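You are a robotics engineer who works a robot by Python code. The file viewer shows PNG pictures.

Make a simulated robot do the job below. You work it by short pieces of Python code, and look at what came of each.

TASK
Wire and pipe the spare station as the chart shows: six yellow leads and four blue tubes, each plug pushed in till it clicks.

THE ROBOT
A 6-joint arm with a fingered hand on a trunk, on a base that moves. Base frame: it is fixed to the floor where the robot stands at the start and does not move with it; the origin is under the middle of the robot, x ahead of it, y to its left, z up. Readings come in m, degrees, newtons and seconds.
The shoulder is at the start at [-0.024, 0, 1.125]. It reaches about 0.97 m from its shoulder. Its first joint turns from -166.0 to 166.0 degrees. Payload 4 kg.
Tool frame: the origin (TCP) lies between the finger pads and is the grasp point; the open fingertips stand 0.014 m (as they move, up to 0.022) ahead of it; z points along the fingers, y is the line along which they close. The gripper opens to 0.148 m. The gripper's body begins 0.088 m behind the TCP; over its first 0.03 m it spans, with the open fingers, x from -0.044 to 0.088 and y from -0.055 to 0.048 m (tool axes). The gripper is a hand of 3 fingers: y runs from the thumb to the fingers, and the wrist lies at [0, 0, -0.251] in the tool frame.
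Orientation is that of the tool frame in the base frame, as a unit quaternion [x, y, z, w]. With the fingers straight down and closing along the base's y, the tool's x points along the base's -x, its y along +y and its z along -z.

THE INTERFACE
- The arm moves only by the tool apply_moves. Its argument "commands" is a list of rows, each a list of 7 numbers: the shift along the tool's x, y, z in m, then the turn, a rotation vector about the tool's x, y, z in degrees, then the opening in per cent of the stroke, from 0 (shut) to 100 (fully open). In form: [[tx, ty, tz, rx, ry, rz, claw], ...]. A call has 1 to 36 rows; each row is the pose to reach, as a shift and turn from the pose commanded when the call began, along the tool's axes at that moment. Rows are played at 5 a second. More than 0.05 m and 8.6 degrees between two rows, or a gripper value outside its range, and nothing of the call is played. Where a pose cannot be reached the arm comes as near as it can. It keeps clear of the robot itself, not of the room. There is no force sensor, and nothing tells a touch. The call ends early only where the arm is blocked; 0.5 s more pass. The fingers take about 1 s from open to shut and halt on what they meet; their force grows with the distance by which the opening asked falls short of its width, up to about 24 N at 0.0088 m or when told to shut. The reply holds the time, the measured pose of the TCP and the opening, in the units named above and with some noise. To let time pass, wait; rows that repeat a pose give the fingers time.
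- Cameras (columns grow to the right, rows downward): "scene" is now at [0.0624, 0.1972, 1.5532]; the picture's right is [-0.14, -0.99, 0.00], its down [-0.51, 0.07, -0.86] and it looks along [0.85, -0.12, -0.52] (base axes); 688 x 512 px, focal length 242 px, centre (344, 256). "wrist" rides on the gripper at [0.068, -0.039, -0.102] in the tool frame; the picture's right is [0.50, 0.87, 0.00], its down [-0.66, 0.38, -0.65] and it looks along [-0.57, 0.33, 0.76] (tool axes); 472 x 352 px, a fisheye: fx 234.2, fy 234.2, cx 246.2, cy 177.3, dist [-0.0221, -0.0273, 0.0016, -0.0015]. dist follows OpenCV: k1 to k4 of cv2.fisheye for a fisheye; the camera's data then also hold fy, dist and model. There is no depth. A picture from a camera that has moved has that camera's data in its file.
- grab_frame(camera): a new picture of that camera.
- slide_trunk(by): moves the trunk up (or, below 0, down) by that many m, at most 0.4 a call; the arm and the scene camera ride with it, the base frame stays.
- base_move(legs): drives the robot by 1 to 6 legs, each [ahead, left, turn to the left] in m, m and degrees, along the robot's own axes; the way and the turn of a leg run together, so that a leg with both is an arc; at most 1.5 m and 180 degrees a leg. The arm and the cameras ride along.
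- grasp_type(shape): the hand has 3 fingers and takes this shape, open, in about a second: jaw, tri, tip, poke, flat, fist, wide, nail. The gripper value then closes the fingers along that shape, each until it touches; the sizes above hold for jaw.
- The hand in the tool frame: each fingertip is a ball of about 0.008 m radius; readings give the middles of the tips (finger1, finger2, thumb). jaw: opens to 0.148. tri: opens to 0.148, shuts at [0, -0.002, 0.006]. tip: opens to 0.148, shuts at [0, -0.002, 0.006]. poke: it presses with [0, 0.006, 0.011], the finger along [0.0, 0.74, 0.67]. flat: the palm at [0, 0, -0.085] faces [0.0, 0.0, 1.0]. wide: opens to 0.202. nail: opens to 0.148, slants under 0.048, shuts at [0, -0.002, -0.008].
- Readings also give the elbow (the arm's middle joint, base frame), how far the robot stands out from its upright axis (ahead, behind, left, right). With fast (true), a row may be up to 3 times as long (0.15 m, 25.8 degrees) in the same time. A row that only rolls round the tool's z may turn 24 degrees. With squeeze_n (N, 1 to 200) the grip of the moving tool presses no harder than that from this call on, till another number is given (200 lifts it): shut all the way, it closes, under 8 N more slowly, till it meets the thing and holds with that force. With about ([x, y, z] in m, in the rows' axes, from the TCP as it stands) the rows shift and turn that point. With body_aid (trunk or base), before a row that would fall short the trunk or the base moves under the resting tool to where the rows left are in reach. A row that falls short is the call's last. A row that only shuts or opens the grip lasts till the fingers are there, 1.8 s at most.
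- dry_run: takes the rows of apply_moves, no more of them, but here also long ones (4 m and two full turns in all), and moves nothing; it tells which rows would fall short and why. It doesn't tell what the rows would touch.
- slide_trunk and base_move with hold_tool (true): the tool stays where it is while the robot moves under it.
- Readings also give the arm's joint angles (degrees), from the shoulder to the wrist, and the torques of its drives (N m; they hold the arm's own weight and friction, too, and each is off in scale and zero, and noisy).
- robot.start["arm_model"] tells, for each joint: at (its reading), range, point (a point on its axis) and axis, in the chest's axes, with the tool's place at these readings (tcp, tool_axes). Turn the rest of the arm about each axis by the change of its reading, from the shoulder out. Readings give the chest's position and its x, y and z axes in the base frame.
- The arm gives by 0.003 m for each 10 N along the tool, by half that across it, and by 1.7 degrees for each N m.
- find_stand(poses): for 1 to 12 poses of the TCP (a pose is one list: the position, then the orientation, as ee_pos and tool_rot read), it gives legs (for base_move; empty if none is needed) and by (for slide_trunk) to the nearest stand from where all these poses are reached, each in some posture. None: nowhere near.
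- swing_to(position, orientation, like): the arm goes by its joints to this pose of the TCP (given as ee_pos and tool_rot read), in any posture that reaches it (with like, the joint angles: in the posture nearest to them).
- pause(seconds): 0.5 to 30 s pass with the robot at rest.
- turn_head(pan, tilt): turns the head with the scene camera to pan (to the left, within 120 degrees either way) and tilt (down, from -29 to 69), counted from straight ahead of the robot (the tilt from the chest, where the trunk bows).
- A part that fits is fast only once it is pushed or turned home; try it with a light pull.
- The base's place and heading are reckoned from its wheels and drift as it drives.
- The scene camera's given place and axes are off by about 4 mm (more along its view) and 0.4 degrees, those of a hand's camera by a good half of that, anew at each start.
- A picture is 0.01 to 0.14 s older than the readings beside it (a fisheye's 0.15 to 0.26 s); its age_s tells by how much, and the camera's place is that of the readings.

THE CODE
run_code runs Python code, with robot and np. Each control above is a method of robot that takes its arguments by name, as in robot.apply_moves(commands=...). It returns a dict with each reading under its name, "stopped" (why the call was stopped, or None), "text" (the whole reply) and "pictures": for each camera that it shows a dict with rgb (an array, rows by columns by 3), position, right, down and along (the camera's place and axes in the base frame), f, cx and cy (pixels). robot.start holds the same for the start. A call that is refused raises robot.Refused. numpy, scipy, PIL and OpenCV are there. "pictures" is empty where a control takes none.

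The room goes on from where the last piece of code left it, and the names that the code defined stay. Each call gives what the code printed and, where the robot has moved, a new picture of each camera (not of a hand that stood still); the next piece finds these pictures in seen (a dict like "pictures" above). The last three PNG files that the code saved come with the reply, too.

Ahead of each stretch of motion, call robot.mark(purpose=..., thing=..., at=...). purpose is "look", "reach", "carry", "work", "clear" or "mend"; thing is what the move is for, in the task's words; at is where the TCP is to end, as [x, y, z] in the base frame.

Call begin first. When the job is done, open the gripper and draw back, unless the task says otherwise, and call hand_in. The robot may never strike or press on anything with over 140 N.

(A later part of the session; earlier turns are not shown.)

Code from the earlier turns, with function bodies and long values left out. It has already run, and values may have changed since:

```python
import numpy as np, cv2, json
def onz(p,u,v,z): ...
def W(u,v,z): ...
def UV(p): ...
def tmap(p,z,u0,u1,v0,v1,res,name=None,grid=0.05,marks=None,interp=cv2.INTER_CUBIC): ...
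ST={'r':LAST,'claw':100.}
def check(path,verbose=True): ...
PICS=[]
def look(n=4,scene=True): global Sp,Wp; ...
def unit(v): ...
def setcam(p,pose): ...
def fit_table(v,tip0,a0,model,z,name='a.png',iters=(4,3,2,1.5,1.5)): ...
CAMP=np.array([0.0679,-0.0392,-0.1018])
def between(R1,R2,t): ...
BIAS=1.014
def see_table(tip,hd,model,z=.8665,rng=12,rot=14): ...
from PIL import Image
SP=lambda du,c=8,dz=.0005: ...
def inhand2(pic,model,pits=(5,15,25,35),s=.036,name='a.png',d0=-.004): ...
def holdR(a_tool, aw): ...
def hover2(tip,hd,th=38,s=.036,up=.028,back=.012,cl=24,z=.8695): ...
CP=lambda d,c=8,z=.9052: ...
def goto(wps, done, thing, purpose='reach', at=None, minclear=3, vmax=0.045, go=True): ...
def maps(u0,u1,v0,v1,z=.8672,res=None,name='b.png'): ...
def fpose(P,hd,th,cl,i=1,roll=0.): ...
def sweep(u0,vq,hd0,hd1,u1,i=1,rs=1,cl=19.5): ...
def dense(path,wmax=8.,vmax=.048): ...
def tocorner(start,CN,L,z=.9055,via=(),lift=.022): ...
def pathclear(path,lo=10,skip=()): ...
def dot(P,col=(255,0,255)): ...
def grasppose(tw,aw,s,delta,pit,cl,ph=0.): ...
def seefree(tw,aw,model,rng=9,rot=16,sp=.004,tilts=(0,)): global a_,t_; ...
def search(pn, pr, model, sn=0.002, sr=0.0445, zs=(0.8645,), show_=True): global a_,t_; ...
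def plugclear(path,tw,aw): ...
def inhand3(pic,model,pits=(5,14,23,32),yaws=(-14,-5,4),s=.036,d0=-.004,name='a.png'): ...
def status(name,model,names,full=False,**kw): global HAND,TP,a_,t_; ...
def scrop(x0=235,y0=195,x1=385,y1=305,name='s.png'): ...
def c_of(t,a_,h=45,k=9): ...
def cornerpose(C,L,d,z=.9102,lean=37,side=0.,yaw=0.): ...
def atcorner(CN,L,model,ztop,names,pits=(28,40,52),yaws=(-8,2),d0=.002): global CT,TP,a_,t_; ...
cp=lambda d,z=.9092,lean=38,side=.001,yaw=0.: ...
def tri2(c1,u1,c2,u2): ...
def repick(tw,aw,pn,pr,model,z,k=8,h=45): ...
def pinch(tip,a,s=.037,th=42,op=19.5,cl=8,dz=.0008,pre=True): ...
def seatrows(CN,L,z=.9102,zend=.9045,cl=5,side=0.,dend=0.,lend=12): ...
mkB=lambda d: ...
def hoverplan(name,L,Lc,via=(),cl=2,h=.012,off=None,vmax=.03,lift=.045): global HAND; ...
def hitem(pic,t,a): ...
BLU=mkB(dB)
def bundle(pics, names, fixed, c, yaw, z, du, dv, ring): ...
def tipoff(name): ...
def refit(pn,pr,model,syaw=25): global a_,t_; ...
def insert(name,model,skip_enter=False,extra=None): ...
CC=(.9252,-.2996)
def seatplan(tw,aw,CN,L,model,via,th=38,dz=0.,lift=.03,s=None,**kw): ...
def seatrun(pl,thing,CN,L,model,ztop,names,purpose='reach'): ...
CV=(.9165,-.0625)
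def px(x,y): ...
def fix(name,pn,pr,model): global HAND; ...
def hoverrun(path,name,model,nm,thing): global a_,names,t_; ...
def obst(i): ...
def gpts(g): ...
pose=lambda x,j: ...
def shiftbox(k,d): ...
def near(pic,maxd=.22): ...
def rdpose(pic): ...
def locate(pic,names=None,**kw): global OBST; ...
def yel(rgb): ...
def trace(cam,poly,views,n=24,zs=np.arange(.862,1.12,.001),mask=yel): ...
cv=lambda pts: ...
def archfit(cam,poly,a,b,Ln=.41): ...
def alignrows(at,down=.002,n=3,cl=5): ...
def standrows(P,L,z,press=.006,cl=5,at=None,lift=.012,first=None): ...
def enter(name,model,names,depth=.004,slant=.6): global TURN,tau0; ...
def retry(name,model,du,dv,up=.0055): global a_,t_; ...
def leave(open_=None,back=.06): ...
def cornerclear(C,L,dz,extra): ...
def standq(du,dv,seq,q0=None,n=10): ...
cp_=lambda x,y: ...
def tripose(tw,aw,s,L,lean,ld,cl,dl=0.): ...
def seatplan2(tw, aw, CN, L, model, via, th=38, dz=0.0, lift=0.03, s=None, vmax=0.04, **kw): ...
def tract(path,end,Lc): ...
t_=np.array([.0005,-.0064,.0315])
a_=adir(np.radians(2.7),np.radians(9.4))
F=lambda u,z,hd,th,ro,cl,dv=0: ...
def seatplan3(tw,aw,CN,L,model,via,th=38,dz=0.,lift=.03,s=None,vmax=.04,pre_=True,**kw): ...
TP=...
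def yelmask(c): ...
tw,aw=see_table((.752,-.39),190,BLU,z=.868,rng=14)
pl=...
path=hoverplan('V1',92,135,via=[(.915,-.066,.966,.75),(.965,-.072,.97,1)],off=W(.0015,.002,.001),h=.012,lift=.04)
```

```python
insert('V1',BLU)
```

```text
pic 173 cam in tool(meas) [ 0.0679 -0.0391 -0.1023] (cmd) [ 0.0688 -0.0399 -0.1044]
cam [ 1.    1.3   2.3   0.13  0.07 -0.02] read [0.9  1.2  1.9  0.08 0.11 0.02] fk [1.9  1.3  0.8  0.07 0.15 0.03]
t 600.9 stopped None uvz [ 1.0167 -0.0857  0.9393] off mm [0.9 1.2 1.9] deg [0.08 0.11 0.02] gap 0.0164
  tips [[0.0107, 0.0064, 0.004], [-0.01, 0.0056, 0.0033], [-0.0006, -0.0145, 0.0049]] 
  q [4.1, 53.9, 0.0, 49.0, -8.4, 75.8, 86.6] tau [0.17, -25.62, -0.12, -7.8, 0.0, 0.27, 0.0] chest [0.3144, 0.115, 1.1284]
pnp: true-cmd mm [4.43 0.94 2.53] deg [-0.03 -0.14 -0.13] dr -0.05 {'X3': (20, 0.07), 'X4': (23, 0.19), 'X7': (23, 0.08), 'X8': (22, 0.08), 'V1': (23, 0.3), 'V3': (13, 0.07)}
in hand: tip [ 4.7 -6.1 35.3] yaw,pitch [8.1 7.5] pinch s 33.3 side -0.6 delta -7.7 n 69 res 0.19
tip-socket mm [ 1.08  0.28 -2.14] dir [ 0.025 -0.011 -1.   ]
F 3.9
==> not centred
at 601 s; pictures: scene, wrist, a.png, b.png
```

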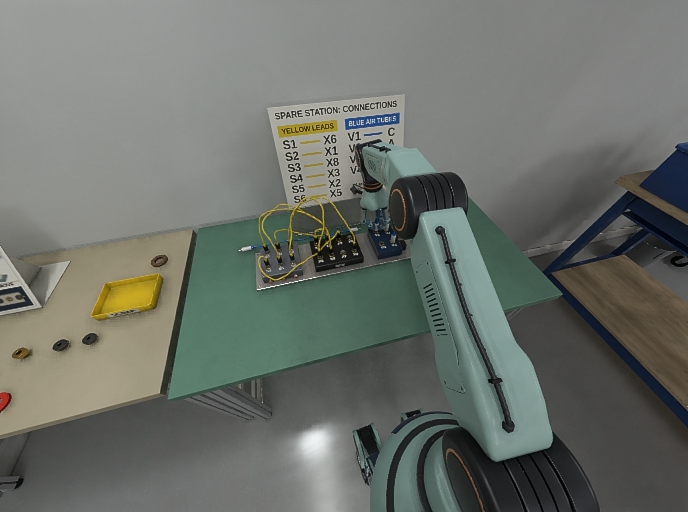

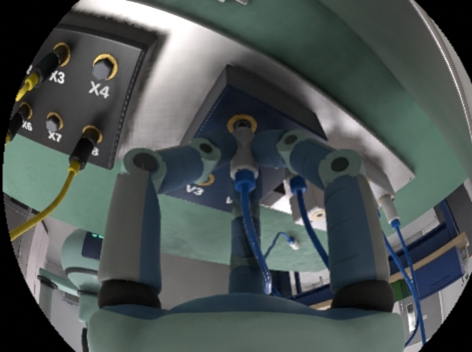

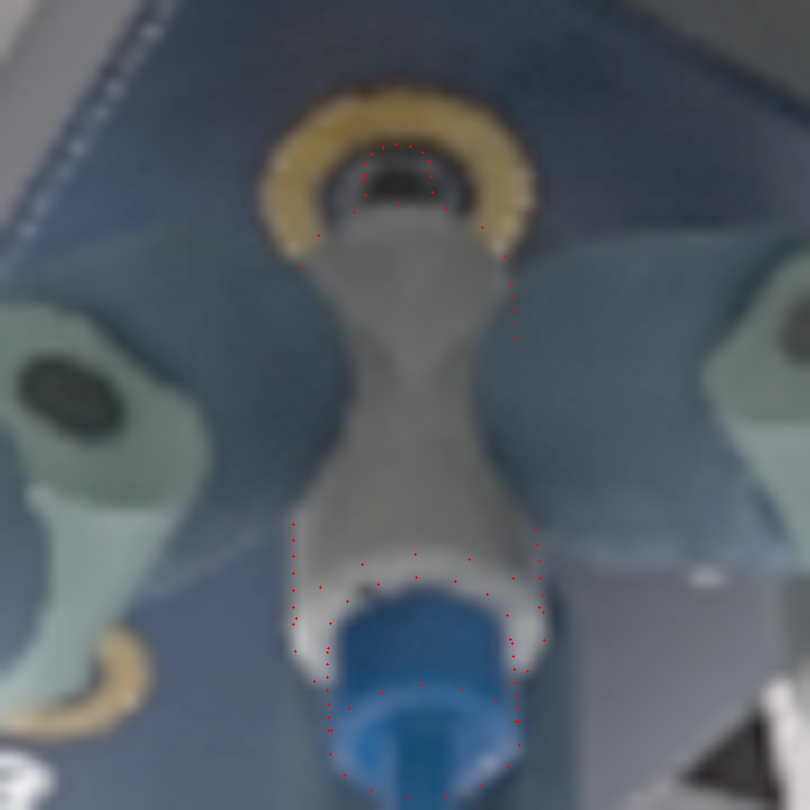

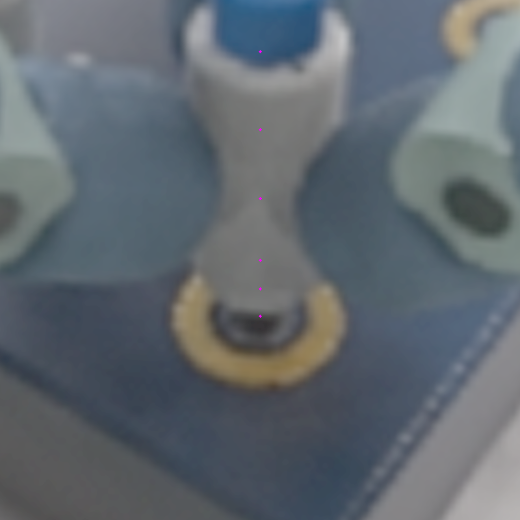

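```python
insert('V1',BLU,skip_enter=True)
```

```text
pic 174 cam in tool(meas) [ 0.0679 -0.0387 -0.1022] (cmd) [ 0.0676 -0.0386 -0.1136]
cam [ 1.9   1.2  11.    0.08 -0.48  0.05] read [ 1.80e+00  1.40e+00  1.07e+01 -1.00e-02 -4.50e-01  7.00e-02] fk [ 1.7   1.1   9.    0.01 -0.33  0.04]
t 602.7 stopped None uvz [ 1.0176 -0.0855  0.9283] off mm [ 1.8  1.4 10.7] deg [-0.01 -0.45  0.07] gap 0.017
  tips [[0.0097, 0.0072, 0.0031], [-0.0092, 0.0065, 0.0039], [0.0001, -0.0126, 0.0038]] 
  q [4.1, 54.4, 0.0, 50.1, -8.5, 73.8, 86.9] tau [1.14, -13.7, 0.01, -0.47, 0.3, 0.33, 0.02] chest [0.3135, 0.1148, 1.1287]
pnp: true-cmd mm [ 4.53  1.19 10.71] deg [-0.02 -0.78 -0.11] dr -0.07 {'X3': (16, 0.07), 'X4': (23, 0.2), 'X7': (23, 0.15), 'X8': (22, 0.07), 'V1': (12, 0.12), 'V3': (24, 0.08)}
in hand: tip [ 5.2 -6.4 34.3] yaw,pitch [9.1 9.4] pinch s 32.9 side -0.5 delta -7.9 n 58 res 0.28
tip-socket mm [  2.17   0.95 -12.83] dir [ 0.054  0.022 -0.998]
F 22.1
pic 175 cam in tool(meas) [ 0.069 -0.039 -0.1  ] (cmd) [ 0.0706 -0.0401 -0.0991]
cam [ 2.2   0.8  -3.2   0.09  0.04 -0.07] read [ 1.4   1.2  -1.5   0.18 -0.02  0.03] fk [-0.2   0.7  -2.8   0.11  0.2  -0.01]
t 604.0 stopped None uvz [ 1.0172 -0.0857  0.9316] off mm [ 1.4  1.2 -1.5] deg [ 0.18 -0.02  0.03] gap 0.0159
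  tips [[0.0102, 0.0062, 0.004], [-0.0092, 0.0065, 0.0039], [0.0001, -0.0134, 0.0057]] 
  q [4.2, 54.2, 0.0, 49.9, -8.4, 74.6, 86.7] tau [1.26, -35.3, -0.31, -13.38, -0.65, 0.81, 0.05] chest [0.3136, 0.1152, 1.1301]
pnp: true-cmd mm [ 4.28  0.58 -2.63] deg [ 0.17 -0.32 -0.21] dr -0.06 {'X3': (16, 0.07), 'X4': (23, 0.2), 'X7': (23, 0.15), 'X8': (22, 0.09), 'V1': (13, 0.17), 'V3': (23, 0.07)}
F -10.9
==> pulled: hand rose 2.1 mm
at 604 s; pictures: scene, wrist, a.png, b.png
```

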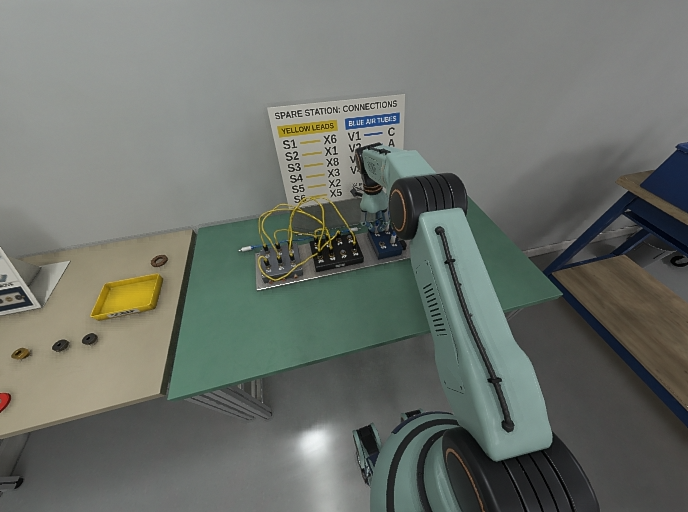

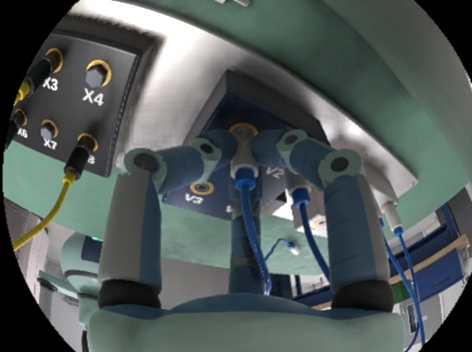

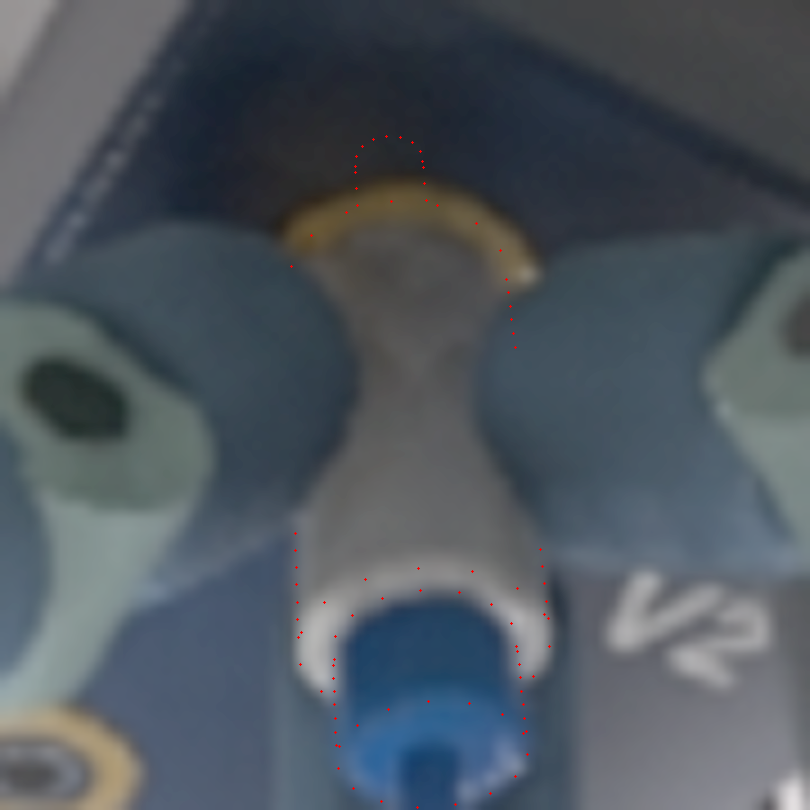

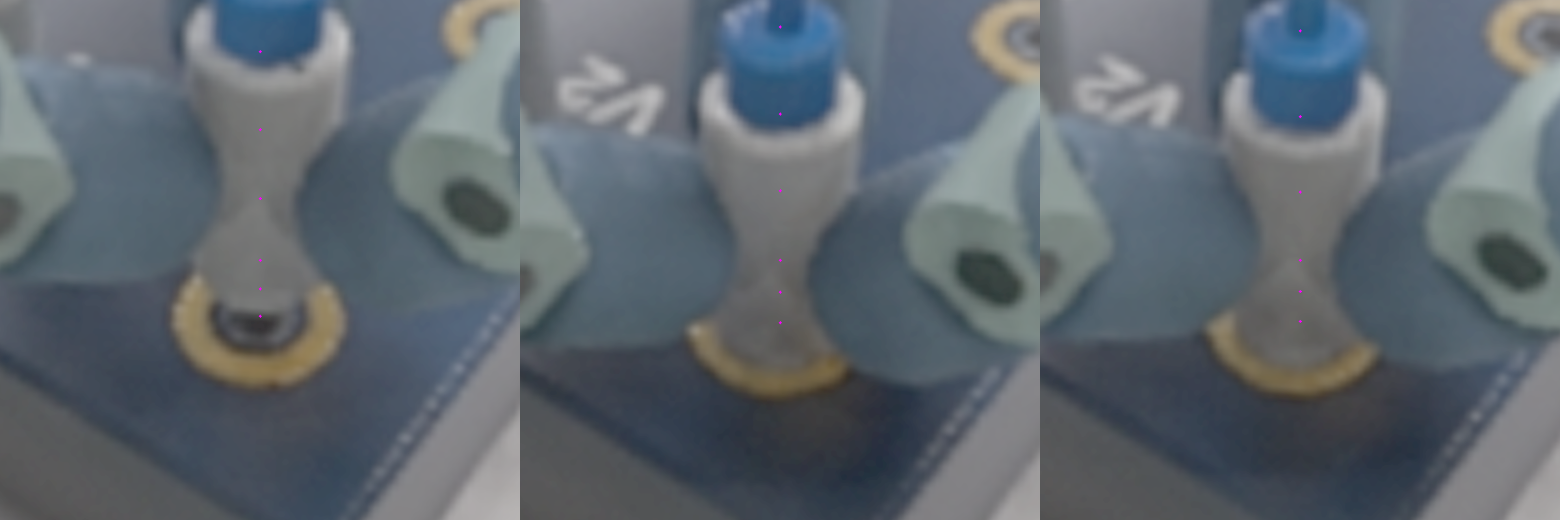

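```python
look(8,True); Wt=setcam(Wp,TP)
im=np.clip(Wp['rgb'],0,255)[215:295,245:325]; Image.fromarray(cv2.resize((255*(im/255.)**.8).astype(np.uint8),None,fx=10,fy=10,interpolation=cv2.INTER_CUBIC)).save('a.png')
_=tmap(Wt,.868,.62,.95,-.42,-.05,.0004,'b.png',grid=.05)
```

```text
pic 176 cam in tool(meas) [ 0.069 -0.039 -0.1  ] (cmd) [ 0.0706 -0.0401 -0.0991]
at 604 s; pictures: a.png, b.png
```

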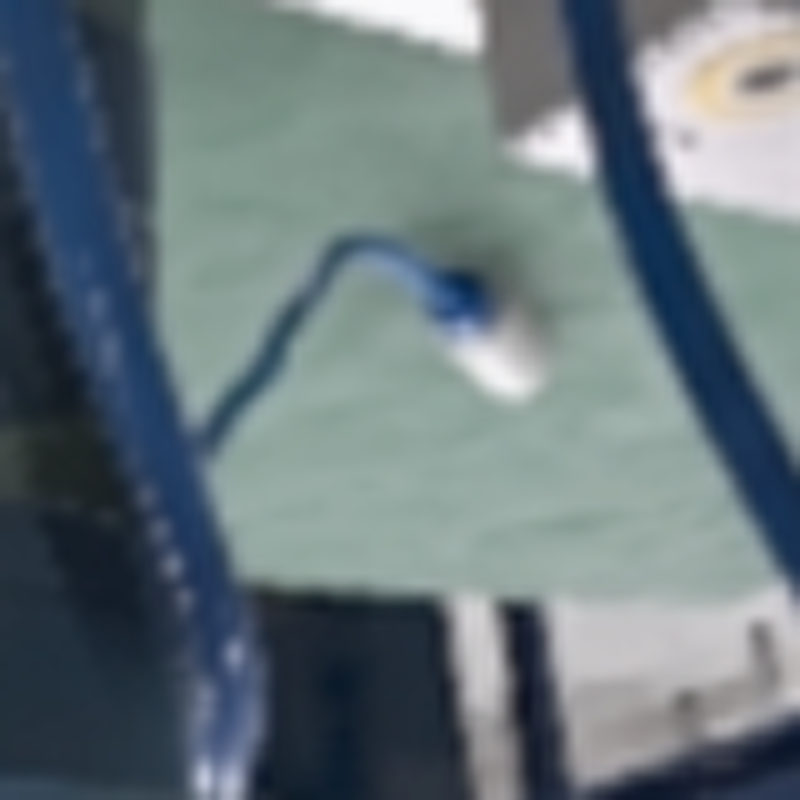

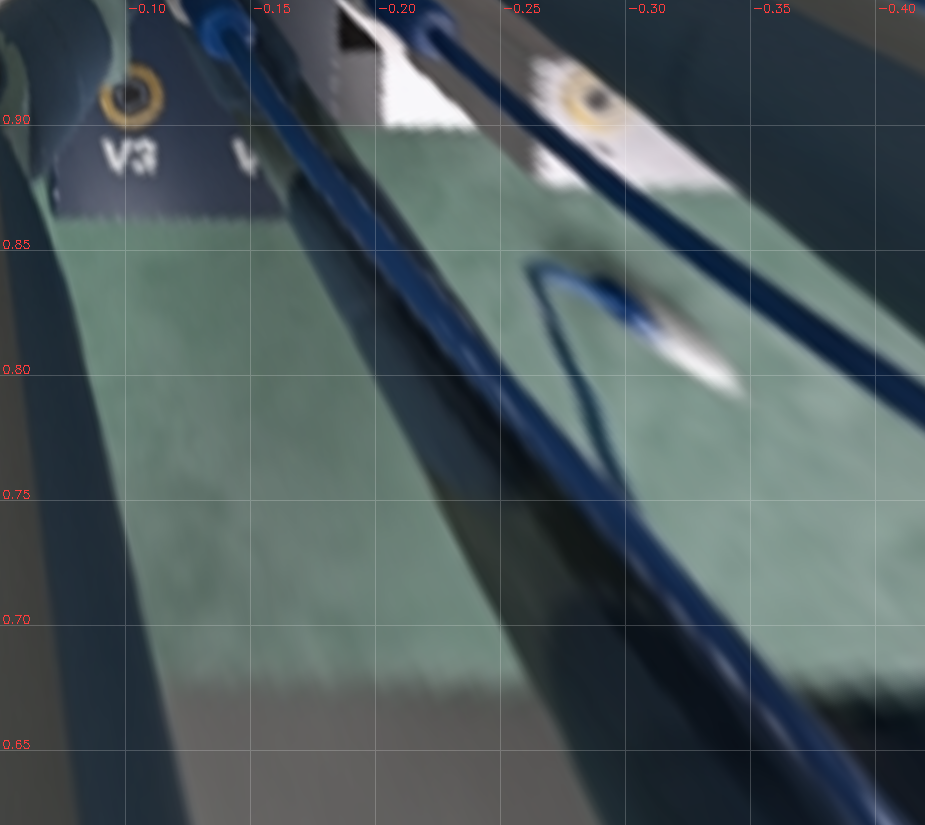

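```python
R0=ST['cmd'][1]; hv=hover2((.797,-.34),235,th=38,s=.038,up=.032)
wps=[(W(1.01,-.055,1.015),R0,20),(W(.90,-.045,1.015),between(R0,hv[1],.15),24),(W(.79,-.13,1.0),between(R0,hv[1],.55),25),(W(.795,-.26,.955),between(R0,hv[1],.92),26),(hv[0],hv[1],26)]
goto(wps,"blue plug in V1","free plug of the blue tube, for C")
tw,aw=see_table((.797,-.34),235,BLU,z=.868,rng=22)
_=maps(.72,.92,-.42,-.2)
```

```text
rows 25 max err 0.0 end q [ 18.  43.  87. -39.  62. -48.] min [  1.  27.  46. -39.  62. -48.] max [18. 54. 96. -8. 81. 87.] max step [ 2.  7. 12.  3.  4.  8.]
clear [(0.5, 'V1', 'f0'), (4.5, 'V1', 'f0'), (8.2, 'V1', 'f0'), (23.1, 'V1', 'f0')] (30.3, 'table', 'f0')
pic 177 cam in tool(meas) [ 0.0691 -0.0403 -0.1036] (cmd) [ 0.0688 -0.0405 -0.1028]
cam [-0.8   0.6   1.4   0.17  0.    0.14] read [ 0.1  -0.3  -0.7   0.19 -0.1   0.07] fk [ 0.1   0.8   1.7   0.18 -0.11  0.14]
t 610.6 stopped None uvz [ 0.8236 -0.3025  0.9109] off mm [ 0.1 -0.3 -0.7] deg [ 0.19 -0.1   0.07] gap 0.0365
  tips [[0.0243, 0.0126, 0.0064], [-0.0241, 0.014, 0.0062], [-0.0004, -0.0276, 0.0055]] 
  q [17.7, 42.9, 0.0, 86.7, -38.8, 62.0, -48.6] tau [0.88, -24.47, -0.2, -7.26, -0.3, 0.62, 0.05] chest [0.3128, 0.115, 1.1307]
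tip [ 0.8007 -0.3403  0.868 ] dir -117.4 n 80 res 0.25
at 611 s; pictures: scene, wrist, a.png, b.png
```

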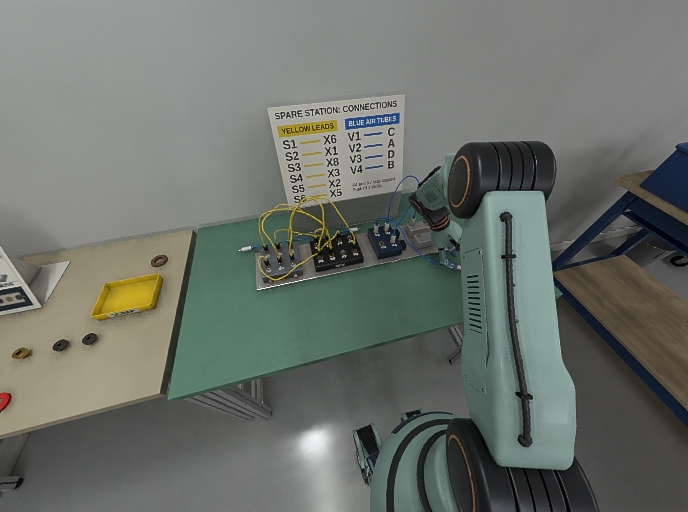

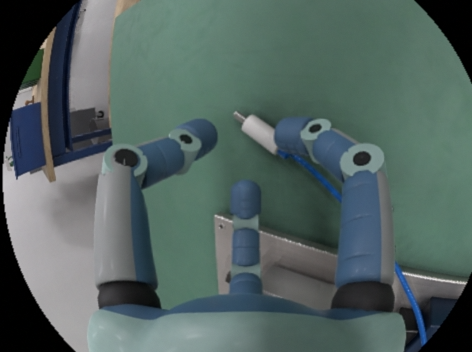

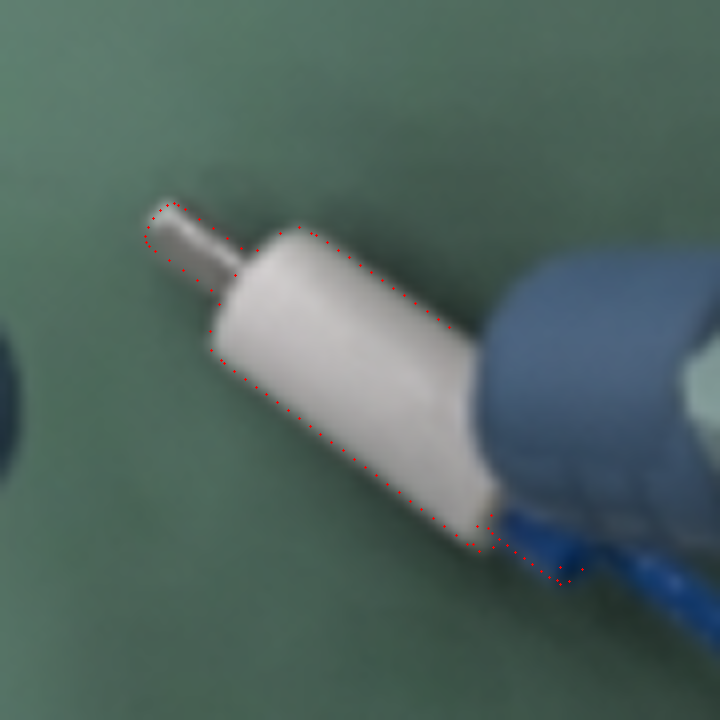

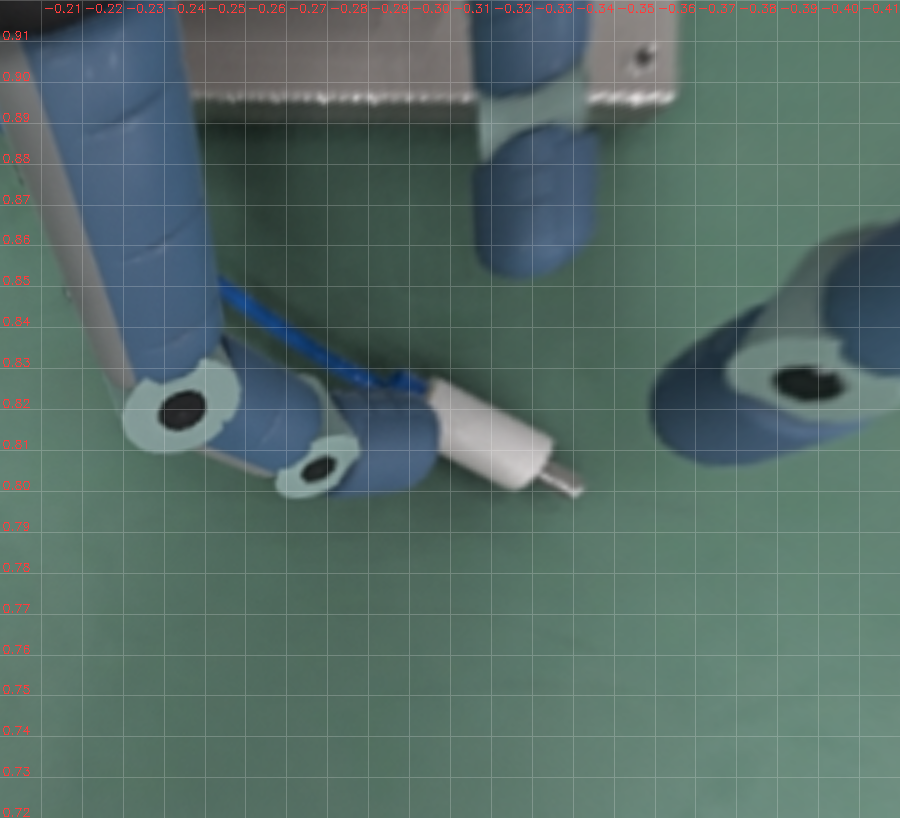

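```python
pl=seatplan3(tw,aw,CC,225,BLU,via=[(.85,-.322,.922,232,.4)],dz=.0005)
seatrun(pl,"second plug of the blue tube for V1-C",CC,225,BLU,.904,None)
```

```text
rows 30 max err 0.0 end q [ 34.  46.  73.  20.  53. -90.] min [  18.   38.   73.  -46.   50. -125.] max [ 46.  50.  92.  56.  63. -47.] max step [ 3.  2.  3. 10.  4.  8.]
down [(23.9, 'table', 'f0'), (12.5, 'table', 'f0'), (6.1, 'table', 'f0'), (2.6, 'table', 'f0'), (0.0, 'table', 'f0'), (1.2, 'table', 'f0')]
carry (18.8, 'rod', 'f1')
slip [(6.8, 'rod', 'f1'), (5.6, 'rod', 'f1'), (3.1, 'rod', 'f1'), (0.6, 'rod', 'f1'), (0.5, 'rod', 'f1'), (0.5, 'rod', 'f1'), (0.4, 'rod', 'f1'), (0.3, 'rod', 'f1')]
pic 178 cam in tool(meas) [ 0.0683 -0.0386 -0.1004] (cmd) [ 0.0688 -0.0382 -0.1012]
cam [ 0.5   1.6  -0.    0.12 -0.23  0.01] read [-0.1   0.6   1.1   0.06 -0.11  0.04] fk [ 0.    0.7   2.5   0.07 -0.29  0.1 ]
612.0 [[0.0186, 0.0105, 0.0047], [-0.0194, 0.01, 0.0051], [0.0002, -0.0207, 0.0062]] [0.78, -22.08, -0.02, -6.16, -0.2, 0.39, 0.09]
616.8 [[0.0125, 0.0045, 0.0036], [-0.0131, 0.0054, 0.0053], [-0.0004, -0.0116, 0.0035]] [-0.49, -25.66, 0.0, -8.47, 0.68, 1.03, 0.15]
618.9 [[0.0123, 0.0069, 0.0054], [-0.0121, 0.0069, 0.0048], [0.0004, -0.0147, 0.0063]] [-0.04, -26.32, -0.08, -9.21, 0.33, 0.02, 0.09]
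t 619.4 stopped None uvz [ 0.9192 -0.3048  0.9097] off mm [-0.1  0.6  1.1] deg [ 0.06 -0.11  0.04] gap 0.016
  tips [[0.0123, 0.0069, 0.0054], [-0.0121, 0.0069, 0.0048], [0.0004, -0.0147, 0.0063]] 
  q [33.7, 45.7, 0.0, 73.7, 20.3, 53.4, -90.7] tau [0.88, -25.55, -0.1, -9.35, 0.37, -0.01, 0.08] chest [0.3127, 0.1148, 1.1307]
[5.67, 5.66, 5.63, 5.49, 5.16]
in hand: tip [-1.1 -8.4 37.3] yaw,pitch [-1.7 12.4] pinch s 34.7 side -0.3 delta -8.0 n 88 res 0.23
pnp: true-cmd mm [0.   0.43 0.85] deg [ 0.14 -0.26  0.05] dr 0.06 {'C': (4, 0.23), 'D': (17, 0.17)}
tip [ 0.9213 -0.3061  0.8695] dir [ 0.02 -0.02 -1.  ] apex at s 34.6, axis out 7.3 side 0.8 nut side 1.6 out 7.3
at 619 s; pictures: scene, wrist, a.png, b.png
```

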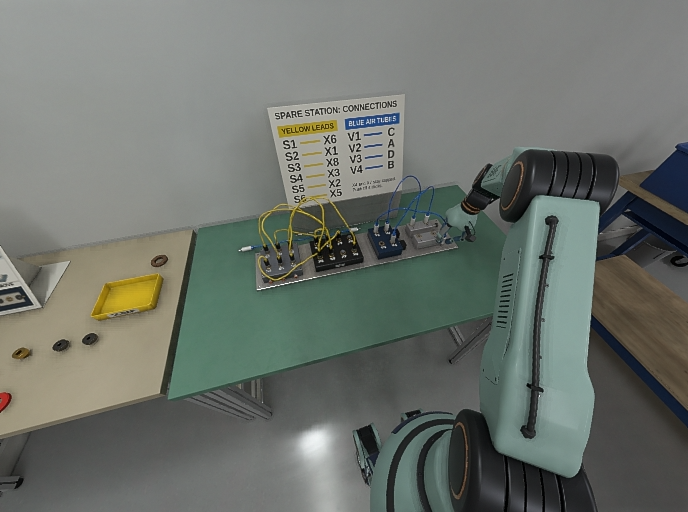

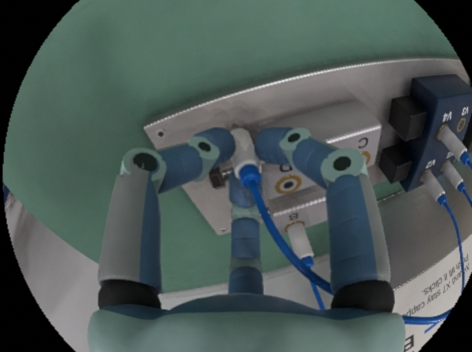

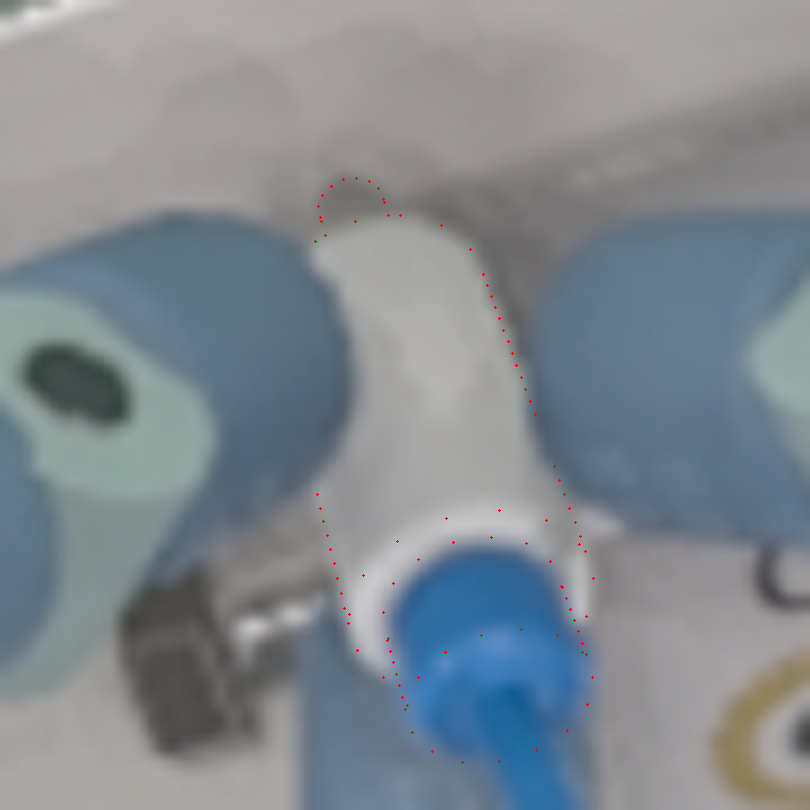

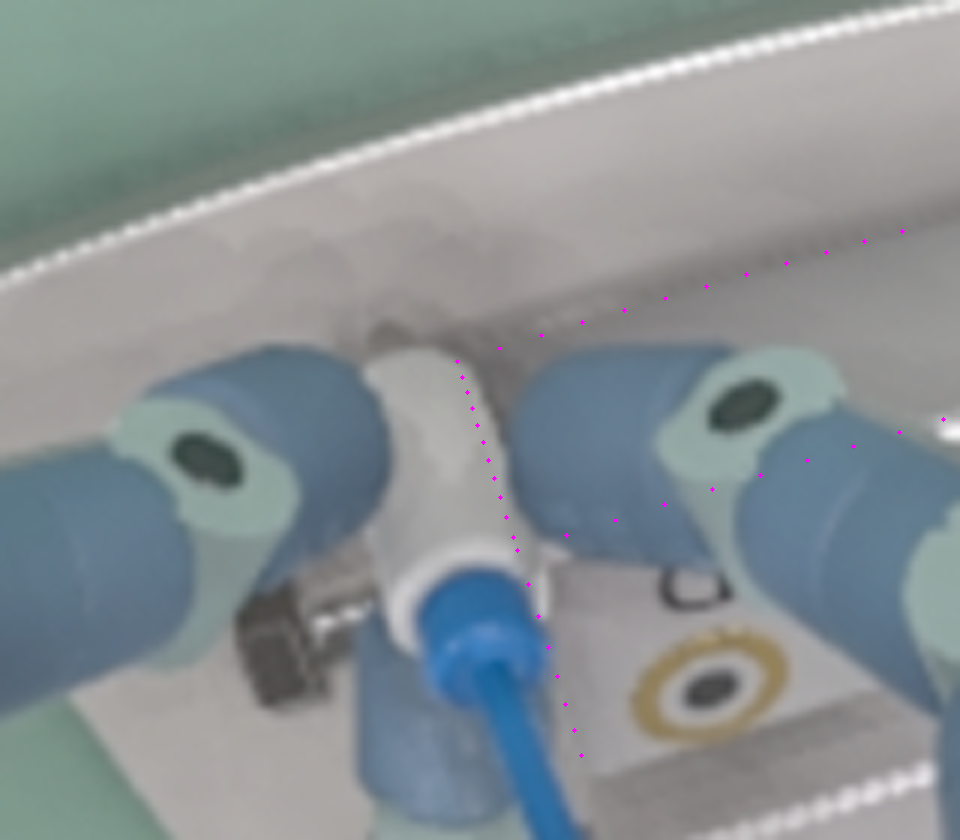

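```python
path=hoverplan('C',205,225,via=[(.912,-.265,.968,.6)],off=W(-.0005,.0008,.001),h=.012,lift=.048)
hoverrun(path,'C',BLU,None,"second plug of the blue tube to C")
```

```text
rows 10 max err 0.0 end q [ 25.  40.  75.  14.  53. -58.] min [ 25.  37.  73.  14.  53. -90.] max [ 34.  46.  80.  20.  57. -58.] max step [3. 3. 4. 2. 2. 9.]
clear (30.2, 'A', 'f1') hover (30.2, 'A', 'f1') seated [(12.1, 'cyl', 'f2'), (21.6, 'cyl2', 'f1'), (25.7, 'A', 'f1'), (28.5, 'B', 'f1')]
nose [[0.92, -0.306, 0.883], [0.916, -0.293, 0.922], [0.932, -0.249, 0.931], [0.956, -0.229, 0.922]]
pic 179 cam in tool(meas) [ 0.0698 -0.0383 -0.102 ] (cmd) [ 0.0685 -0.0376 -0.1034]
cam [ 1.4   2.1   1.9   0.42 -0.19  0.25] read [ 1.4  -0.    1.5   0.3  -0.12  0.32] fk [ 0.3   0.8   2.6   0.31 -0.26  0.18]
t 622.4 stopped None uvz [ 0.9571 -0.2286  0.9556] off mm [ 1.4 -0.   1.5] deg [ 0.3  -0.12  0.32] gap 0.0151
  tips [[0.0113, 0.0064, 0.0046], [-0.0096, 0.006, 0.0041], [-0.0005, -0.0148, 0.0046]] 
  q [24.8, 39.9, 0.0, 75.3, 14.5, 53.6, -58.1] tau [1.37, -24.82, 0.1, -9.2, 0.19, -0.06, 0.04] chest [0.3128, 0.1149, 1.1307]
pnp: true-cmd mm [0.16 1.69 1.89] deg [ 0.3  -0.46  0.17] dr -0.06 {'V2': (22, 0.18), 'V3': (36, 0.08), 'V4': (21, 0.07), 'C': (33, 0.19)}
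[5.1, 5.06, 4.95, 4.73, 4.58]
in hand: tip [  6.2 -13.   35.2] yaw,pitch [ 9.1 19. ] pinch s 35.8 side -0.5 delta -7.9 n 68 res 0.32
tip-socket mm [-8.05  3.56 13.33] dir [-0.218  0.097 -0.971]
at 622 s; pictures: scene, wrist, a.png, b.png
```

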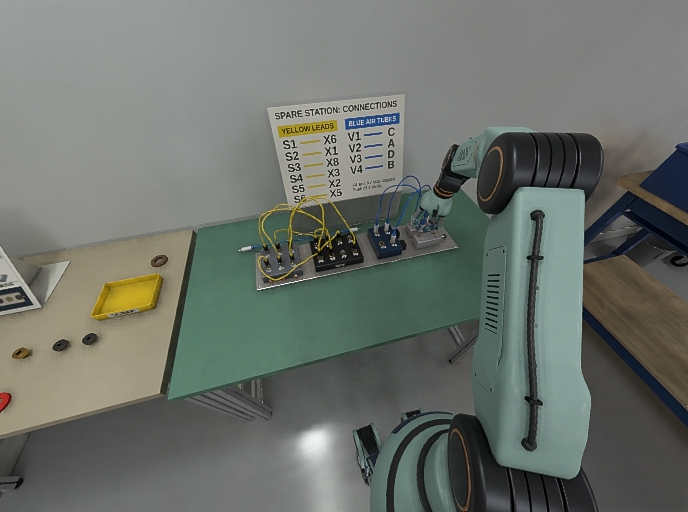

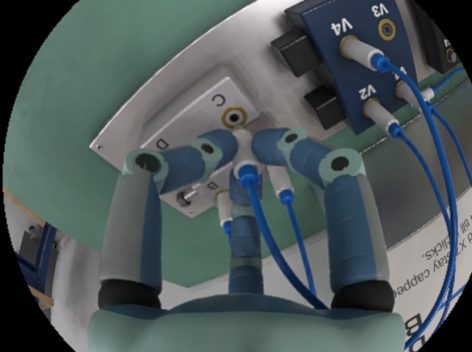

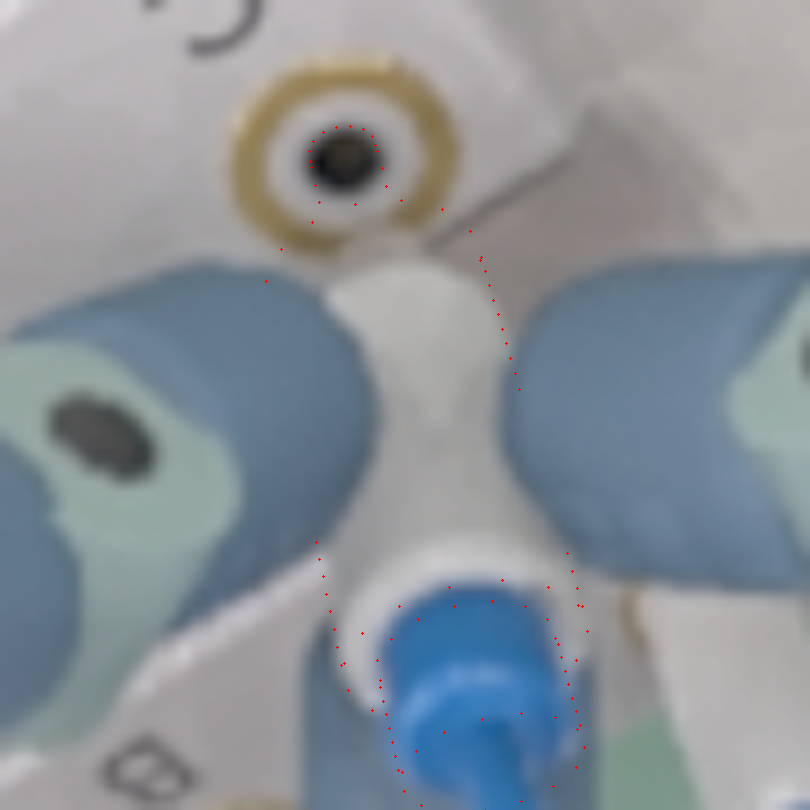

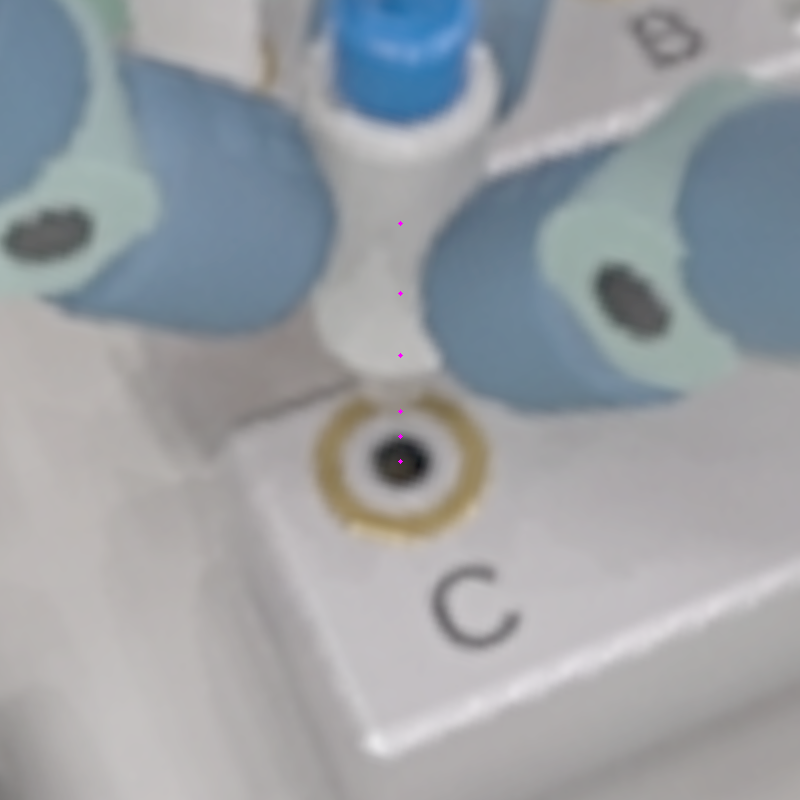

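```python
fix('C',(378,252),(483,733),BLU)
```

```text
s 33.0 side -0.1 delta -8.2 yaw -2.0 pitch 8.2 tip dists [13.3 13.2 12.7] s of tips [33.1 32.8 29.7]
in hand: tip [-1.3 -5.8 37.2] yaw,pitch [-2.1  8.2] pinch s 34.3 side -1.0 delta -7.1 n 72 res 0.29
s 34.3 side -1.0 delta -7.1 yaw -2.1 pitch 8.2 tip dists [13.5 11.8 13.6] s of tips [34.5 34.2 31. ]
tip-socket [ 2.000e+00 -1.000e-02  1.238e+01] [ 0.03  0.   -1.  ]
at 622 s; pictures: a.png
```

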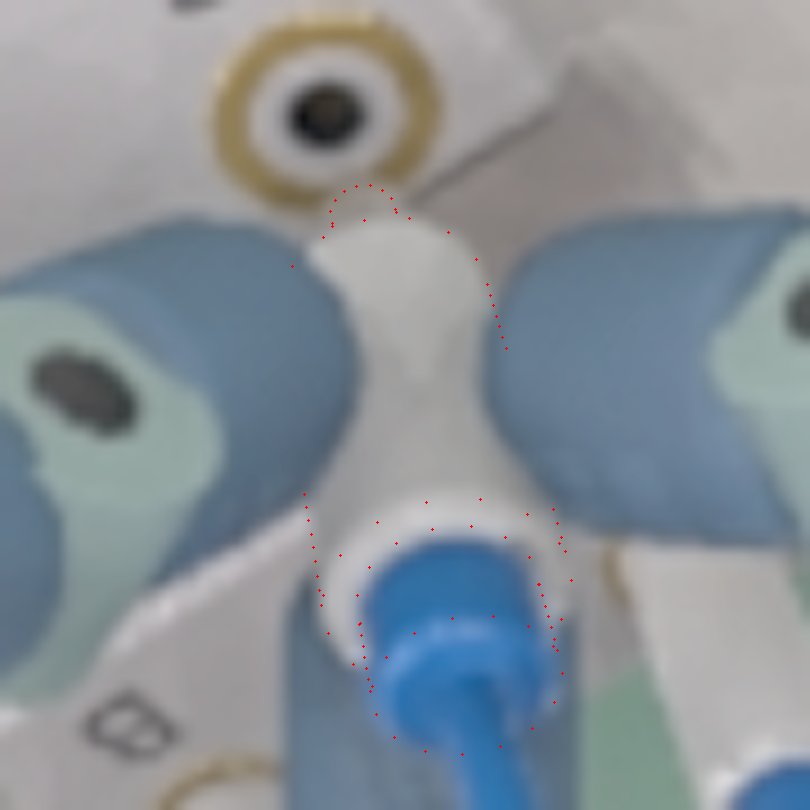

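```python
d_=unit(t_-CAMP); t_=t_-d_*.0006; HAND=dict(tip=CAMP+(t_-CAMP)*BIAS,a=a_)
insert('C',BLU)
```

```text
pic 180 cam in tool(meas) [ 0.0687 -0.0396 -0.1014] (cmd) [ 0.0684 -0.0386 -0.1048]
cam [ 0.5   1.4   3.1   0.31 -0.17  0.31] read [0.6  0.3  3.2  0.21 0.09 0.08] fk [-0.5   1.2   3.8   0.21 -0.14  0.24]
t 624.3 stopped None uvz [ 0.9559 -0.2283  0.9405] off mm [0.6 0.3 3.2] deg [0.21 0.09 0.08] gap 0.0156
  tips [[0.0113, 0.0064, 0.0046], [-0.0103, 0.0051, 0.0043], [-0.0005, -0.0148, 0.0046]] 
  q [24.3, 42.0, 0.0, 73.8, 12.9, 54.5, -56.7] tau [0.51, -22.56, -0.23, -7.93, 0.13, -0.15, 0.1] chest [0.3125, 0.1149, 1.1307]
pnp: true-cmd mm [-0.33  1.6   3.05] deg [ 0.24 -0.52  0.18] dr -0.04 {'V1': (22, 0.18), 'V2': (22, 0.21), 'V3': (36, 0.1), 'V4': (22, 0.07), 'A': (7, 0.21), 'B': (8, 0.17), 'C': (19, 0.21)}
in hand: tip [-0.6 -5.5 35.9] yaw,pitch [-1.4  7. ] pinch s 32.6 side -0.7 delta -7.3 n 70 res 0.40
tip-socket mm [-0.41  0.37 -1.92] dir [ 0.014  0.02  -1.   ]
F 3.5
pic 181 cam in tool(meas) [ 0.0676 -0.0393 -0.102 ] (cmd) [ 0.0686 -0.0389 -0.1114]
cam [-0.3   0.7   9.8   0.26 -0.33  0.28] read [-0.4   0.5   9.9   0.07 -0.41  0.05] fk [ 0.7   0.1  10.4   0.18 -0.36  0.11]
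t 626.1 stopped None uvz [ 0.9549 -0.2282  0.9274] off mm [-0.4  0.5  9.9] deg [ 0.07 -0.41  0.05] gap 0.0174
  tips [[0.0111, 0.006, 0.0026], [-0.009, 0.0064, 0.003], [0.0001, -0.0121, 0.0039]] 
  q [24.3, 43.1, 0.0, 74.0, 13.2, 53.1, -57.0] tau [0.1, -12.2, 0.07, -2.67, -0.22, -0.99, -0.01] chest [0.3127, 0.1149, 1.1294]
pnp: true-cmd mm [-0.65  1.17 11.13] deg [ 0.21 -0.56  0.11] dr -0.03 {'V2': (22, 0.17), 'V3': (36, 0.06), 'V4': (21, 0.12), 'A': (9, 0.25), 'B': (9, 0.19), 'C': (9, 0.13)}
in hand: tip [-0.8 -4.6 34.8] yaw,pitch [-2.1  7.1] pinch s 33.1 side -0.5 delta -6.7 n 66 res 0.23
tip-socket mm [  0.12   0.05 -12.38] dir [ 0.018  0.006 -1.   ]
F 19.3
pic 182 cam in tool(meas) [ 0.0695 -0.0397 -0.1016] (cmd) [ 0.0686 -0.0399 -0.0999]
cam [-0.6   1.   -2.1   0.17 -0.01  0.17] read [ 0.4  -0.1  -2.    0.2   0.08  0.23] fk [ 1.6   0.8  -0.7   0.2  -0.1   0.31]
t 627.7 stopped None uvz [ 0.9557 -0.2288  0.9302] off mm [ 0.4 -0.1 -2. ] deg [0.2  0.08 0.23] gap 0.0167
  tips [[0.011, 0.0066, 0.0047], [-0.0093, 0.0059, 0.0027], [0.0005, -0.0132, 0.0041]] 
  q [24.2, 42.6, 0.0, 74.1, 13.0, 53.6, -56.9] tau [1.25, -33.53, 0.14, -14.77, 0.46, -0.85, 0.09] chest [0.315, 0.1148, 1.1298]
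pnp: true-cmd mm [-0.04  1.52 -1.2 ] deg [ 0.26 -0.3   0.21] dr 0.01 {'V1': (21, 0.24), 'V2': (22, 0.18), 'V3': (36, 0.16), 'V4': (22, 0.11), 'A': (10, 0.17), 'B': (11, 0.25), 'C': (11, 0.22)}
F -13.3
==> pulled: hand rose 2.4 mm
at 628 s; pictures: scene, wrist, a.png, b.png
```

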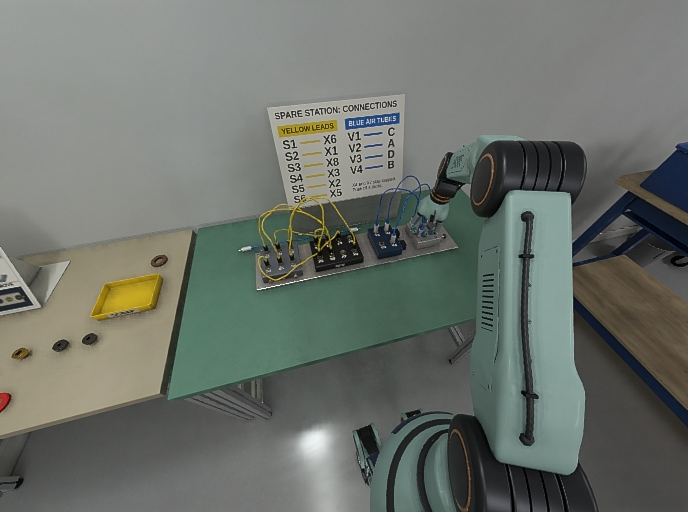

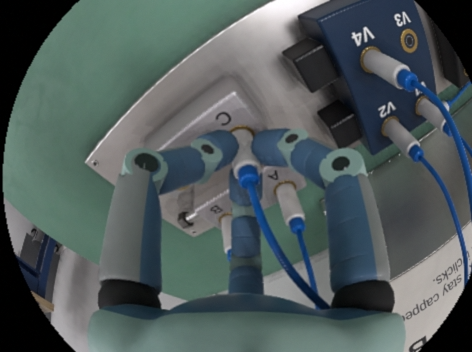

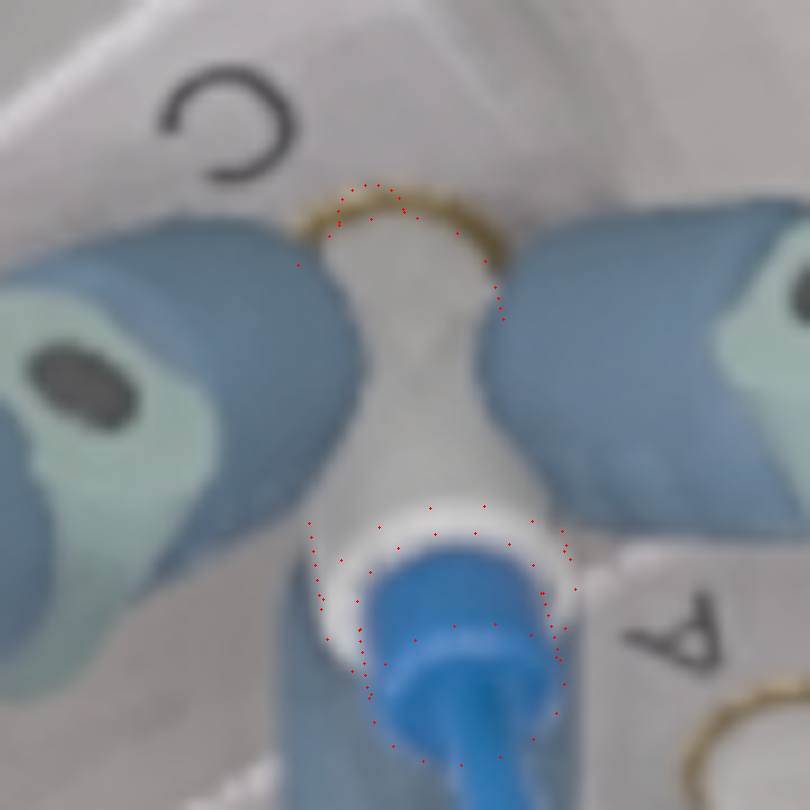

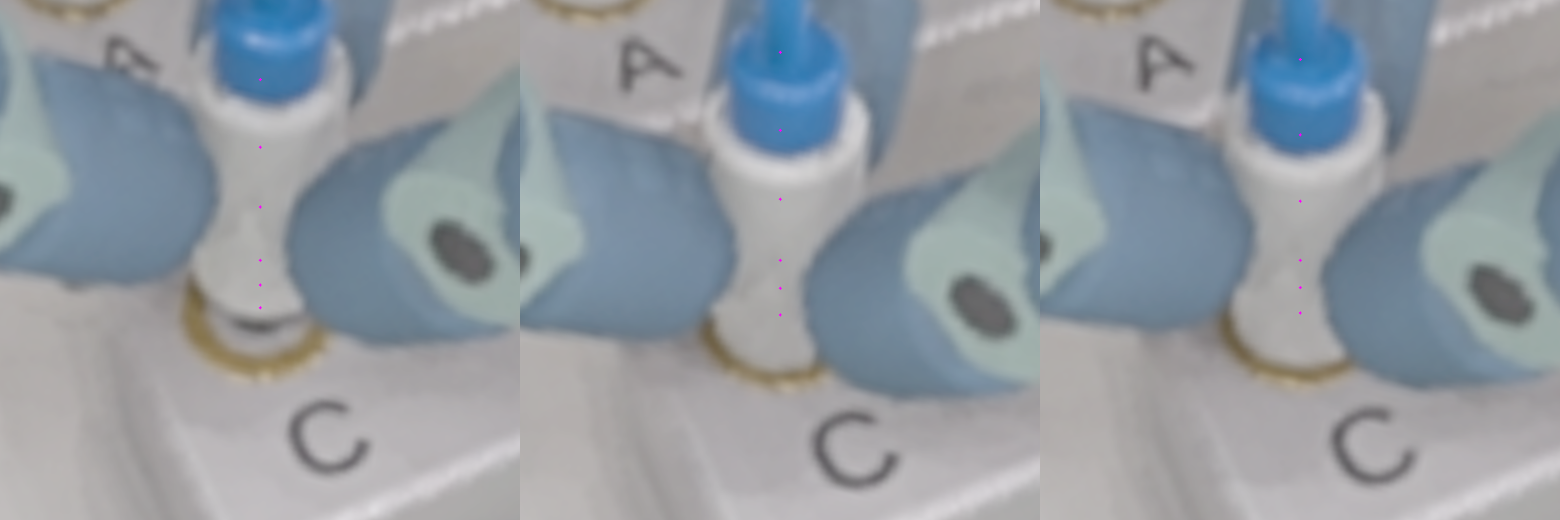

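```python
def cz(i,x0,y0,x1,y1,k,g=.7):
    im=np.clip(PICS[i]['W']['rgb'],0,255)[y0:y1,x0:x1]; return cv2.resize((255*(im/255.)**g).astype(np.uint8),None,fx=k,fy=k,interpolation=cv2.INTER_CUBIC)
Image.fromarray(np.vstack([np.hstack([cz(157,340,40,472,240,4),cz(165,340,140,472,340,4),cz(152,200,130,332,330,4)]),np.hstack([cz(166,150,120,282,320,4),cz(166,282,120,414,320,4),cz(171,340,0,472,200,4)])])).save('a.png')
c=setcam(PICS[143]['W'],PICS[143]['TP']); v=(c,[])
A=onz(c,373,98,.868); B=onz(c,329,122,.868); print(UV(A),UV(B))
t3,a3=fit_table(v,A,unit(A-B),BLU,.868,name='b.png',iters=(3,2,1.5,1.5))
c=setcam(PICS[146]['W'],PICS[146]['TP']); _=fit_table((c,[]),t3,a3,BLU,.868,name=None,iters=(3,2,1.5,1.5))
```

```text
[1.09231212 0.41115451 0.868     ] [1.09229017 0.35864408 0.868     ]
tip [1.0927 0.4101 0.868 ] dir 90.5 n 116 res 0.38
tip [1.092  0.4105 0.868 ] dir 89.8 n 115 res 0.37
at 628 s; pictures: a.png, b.png
```

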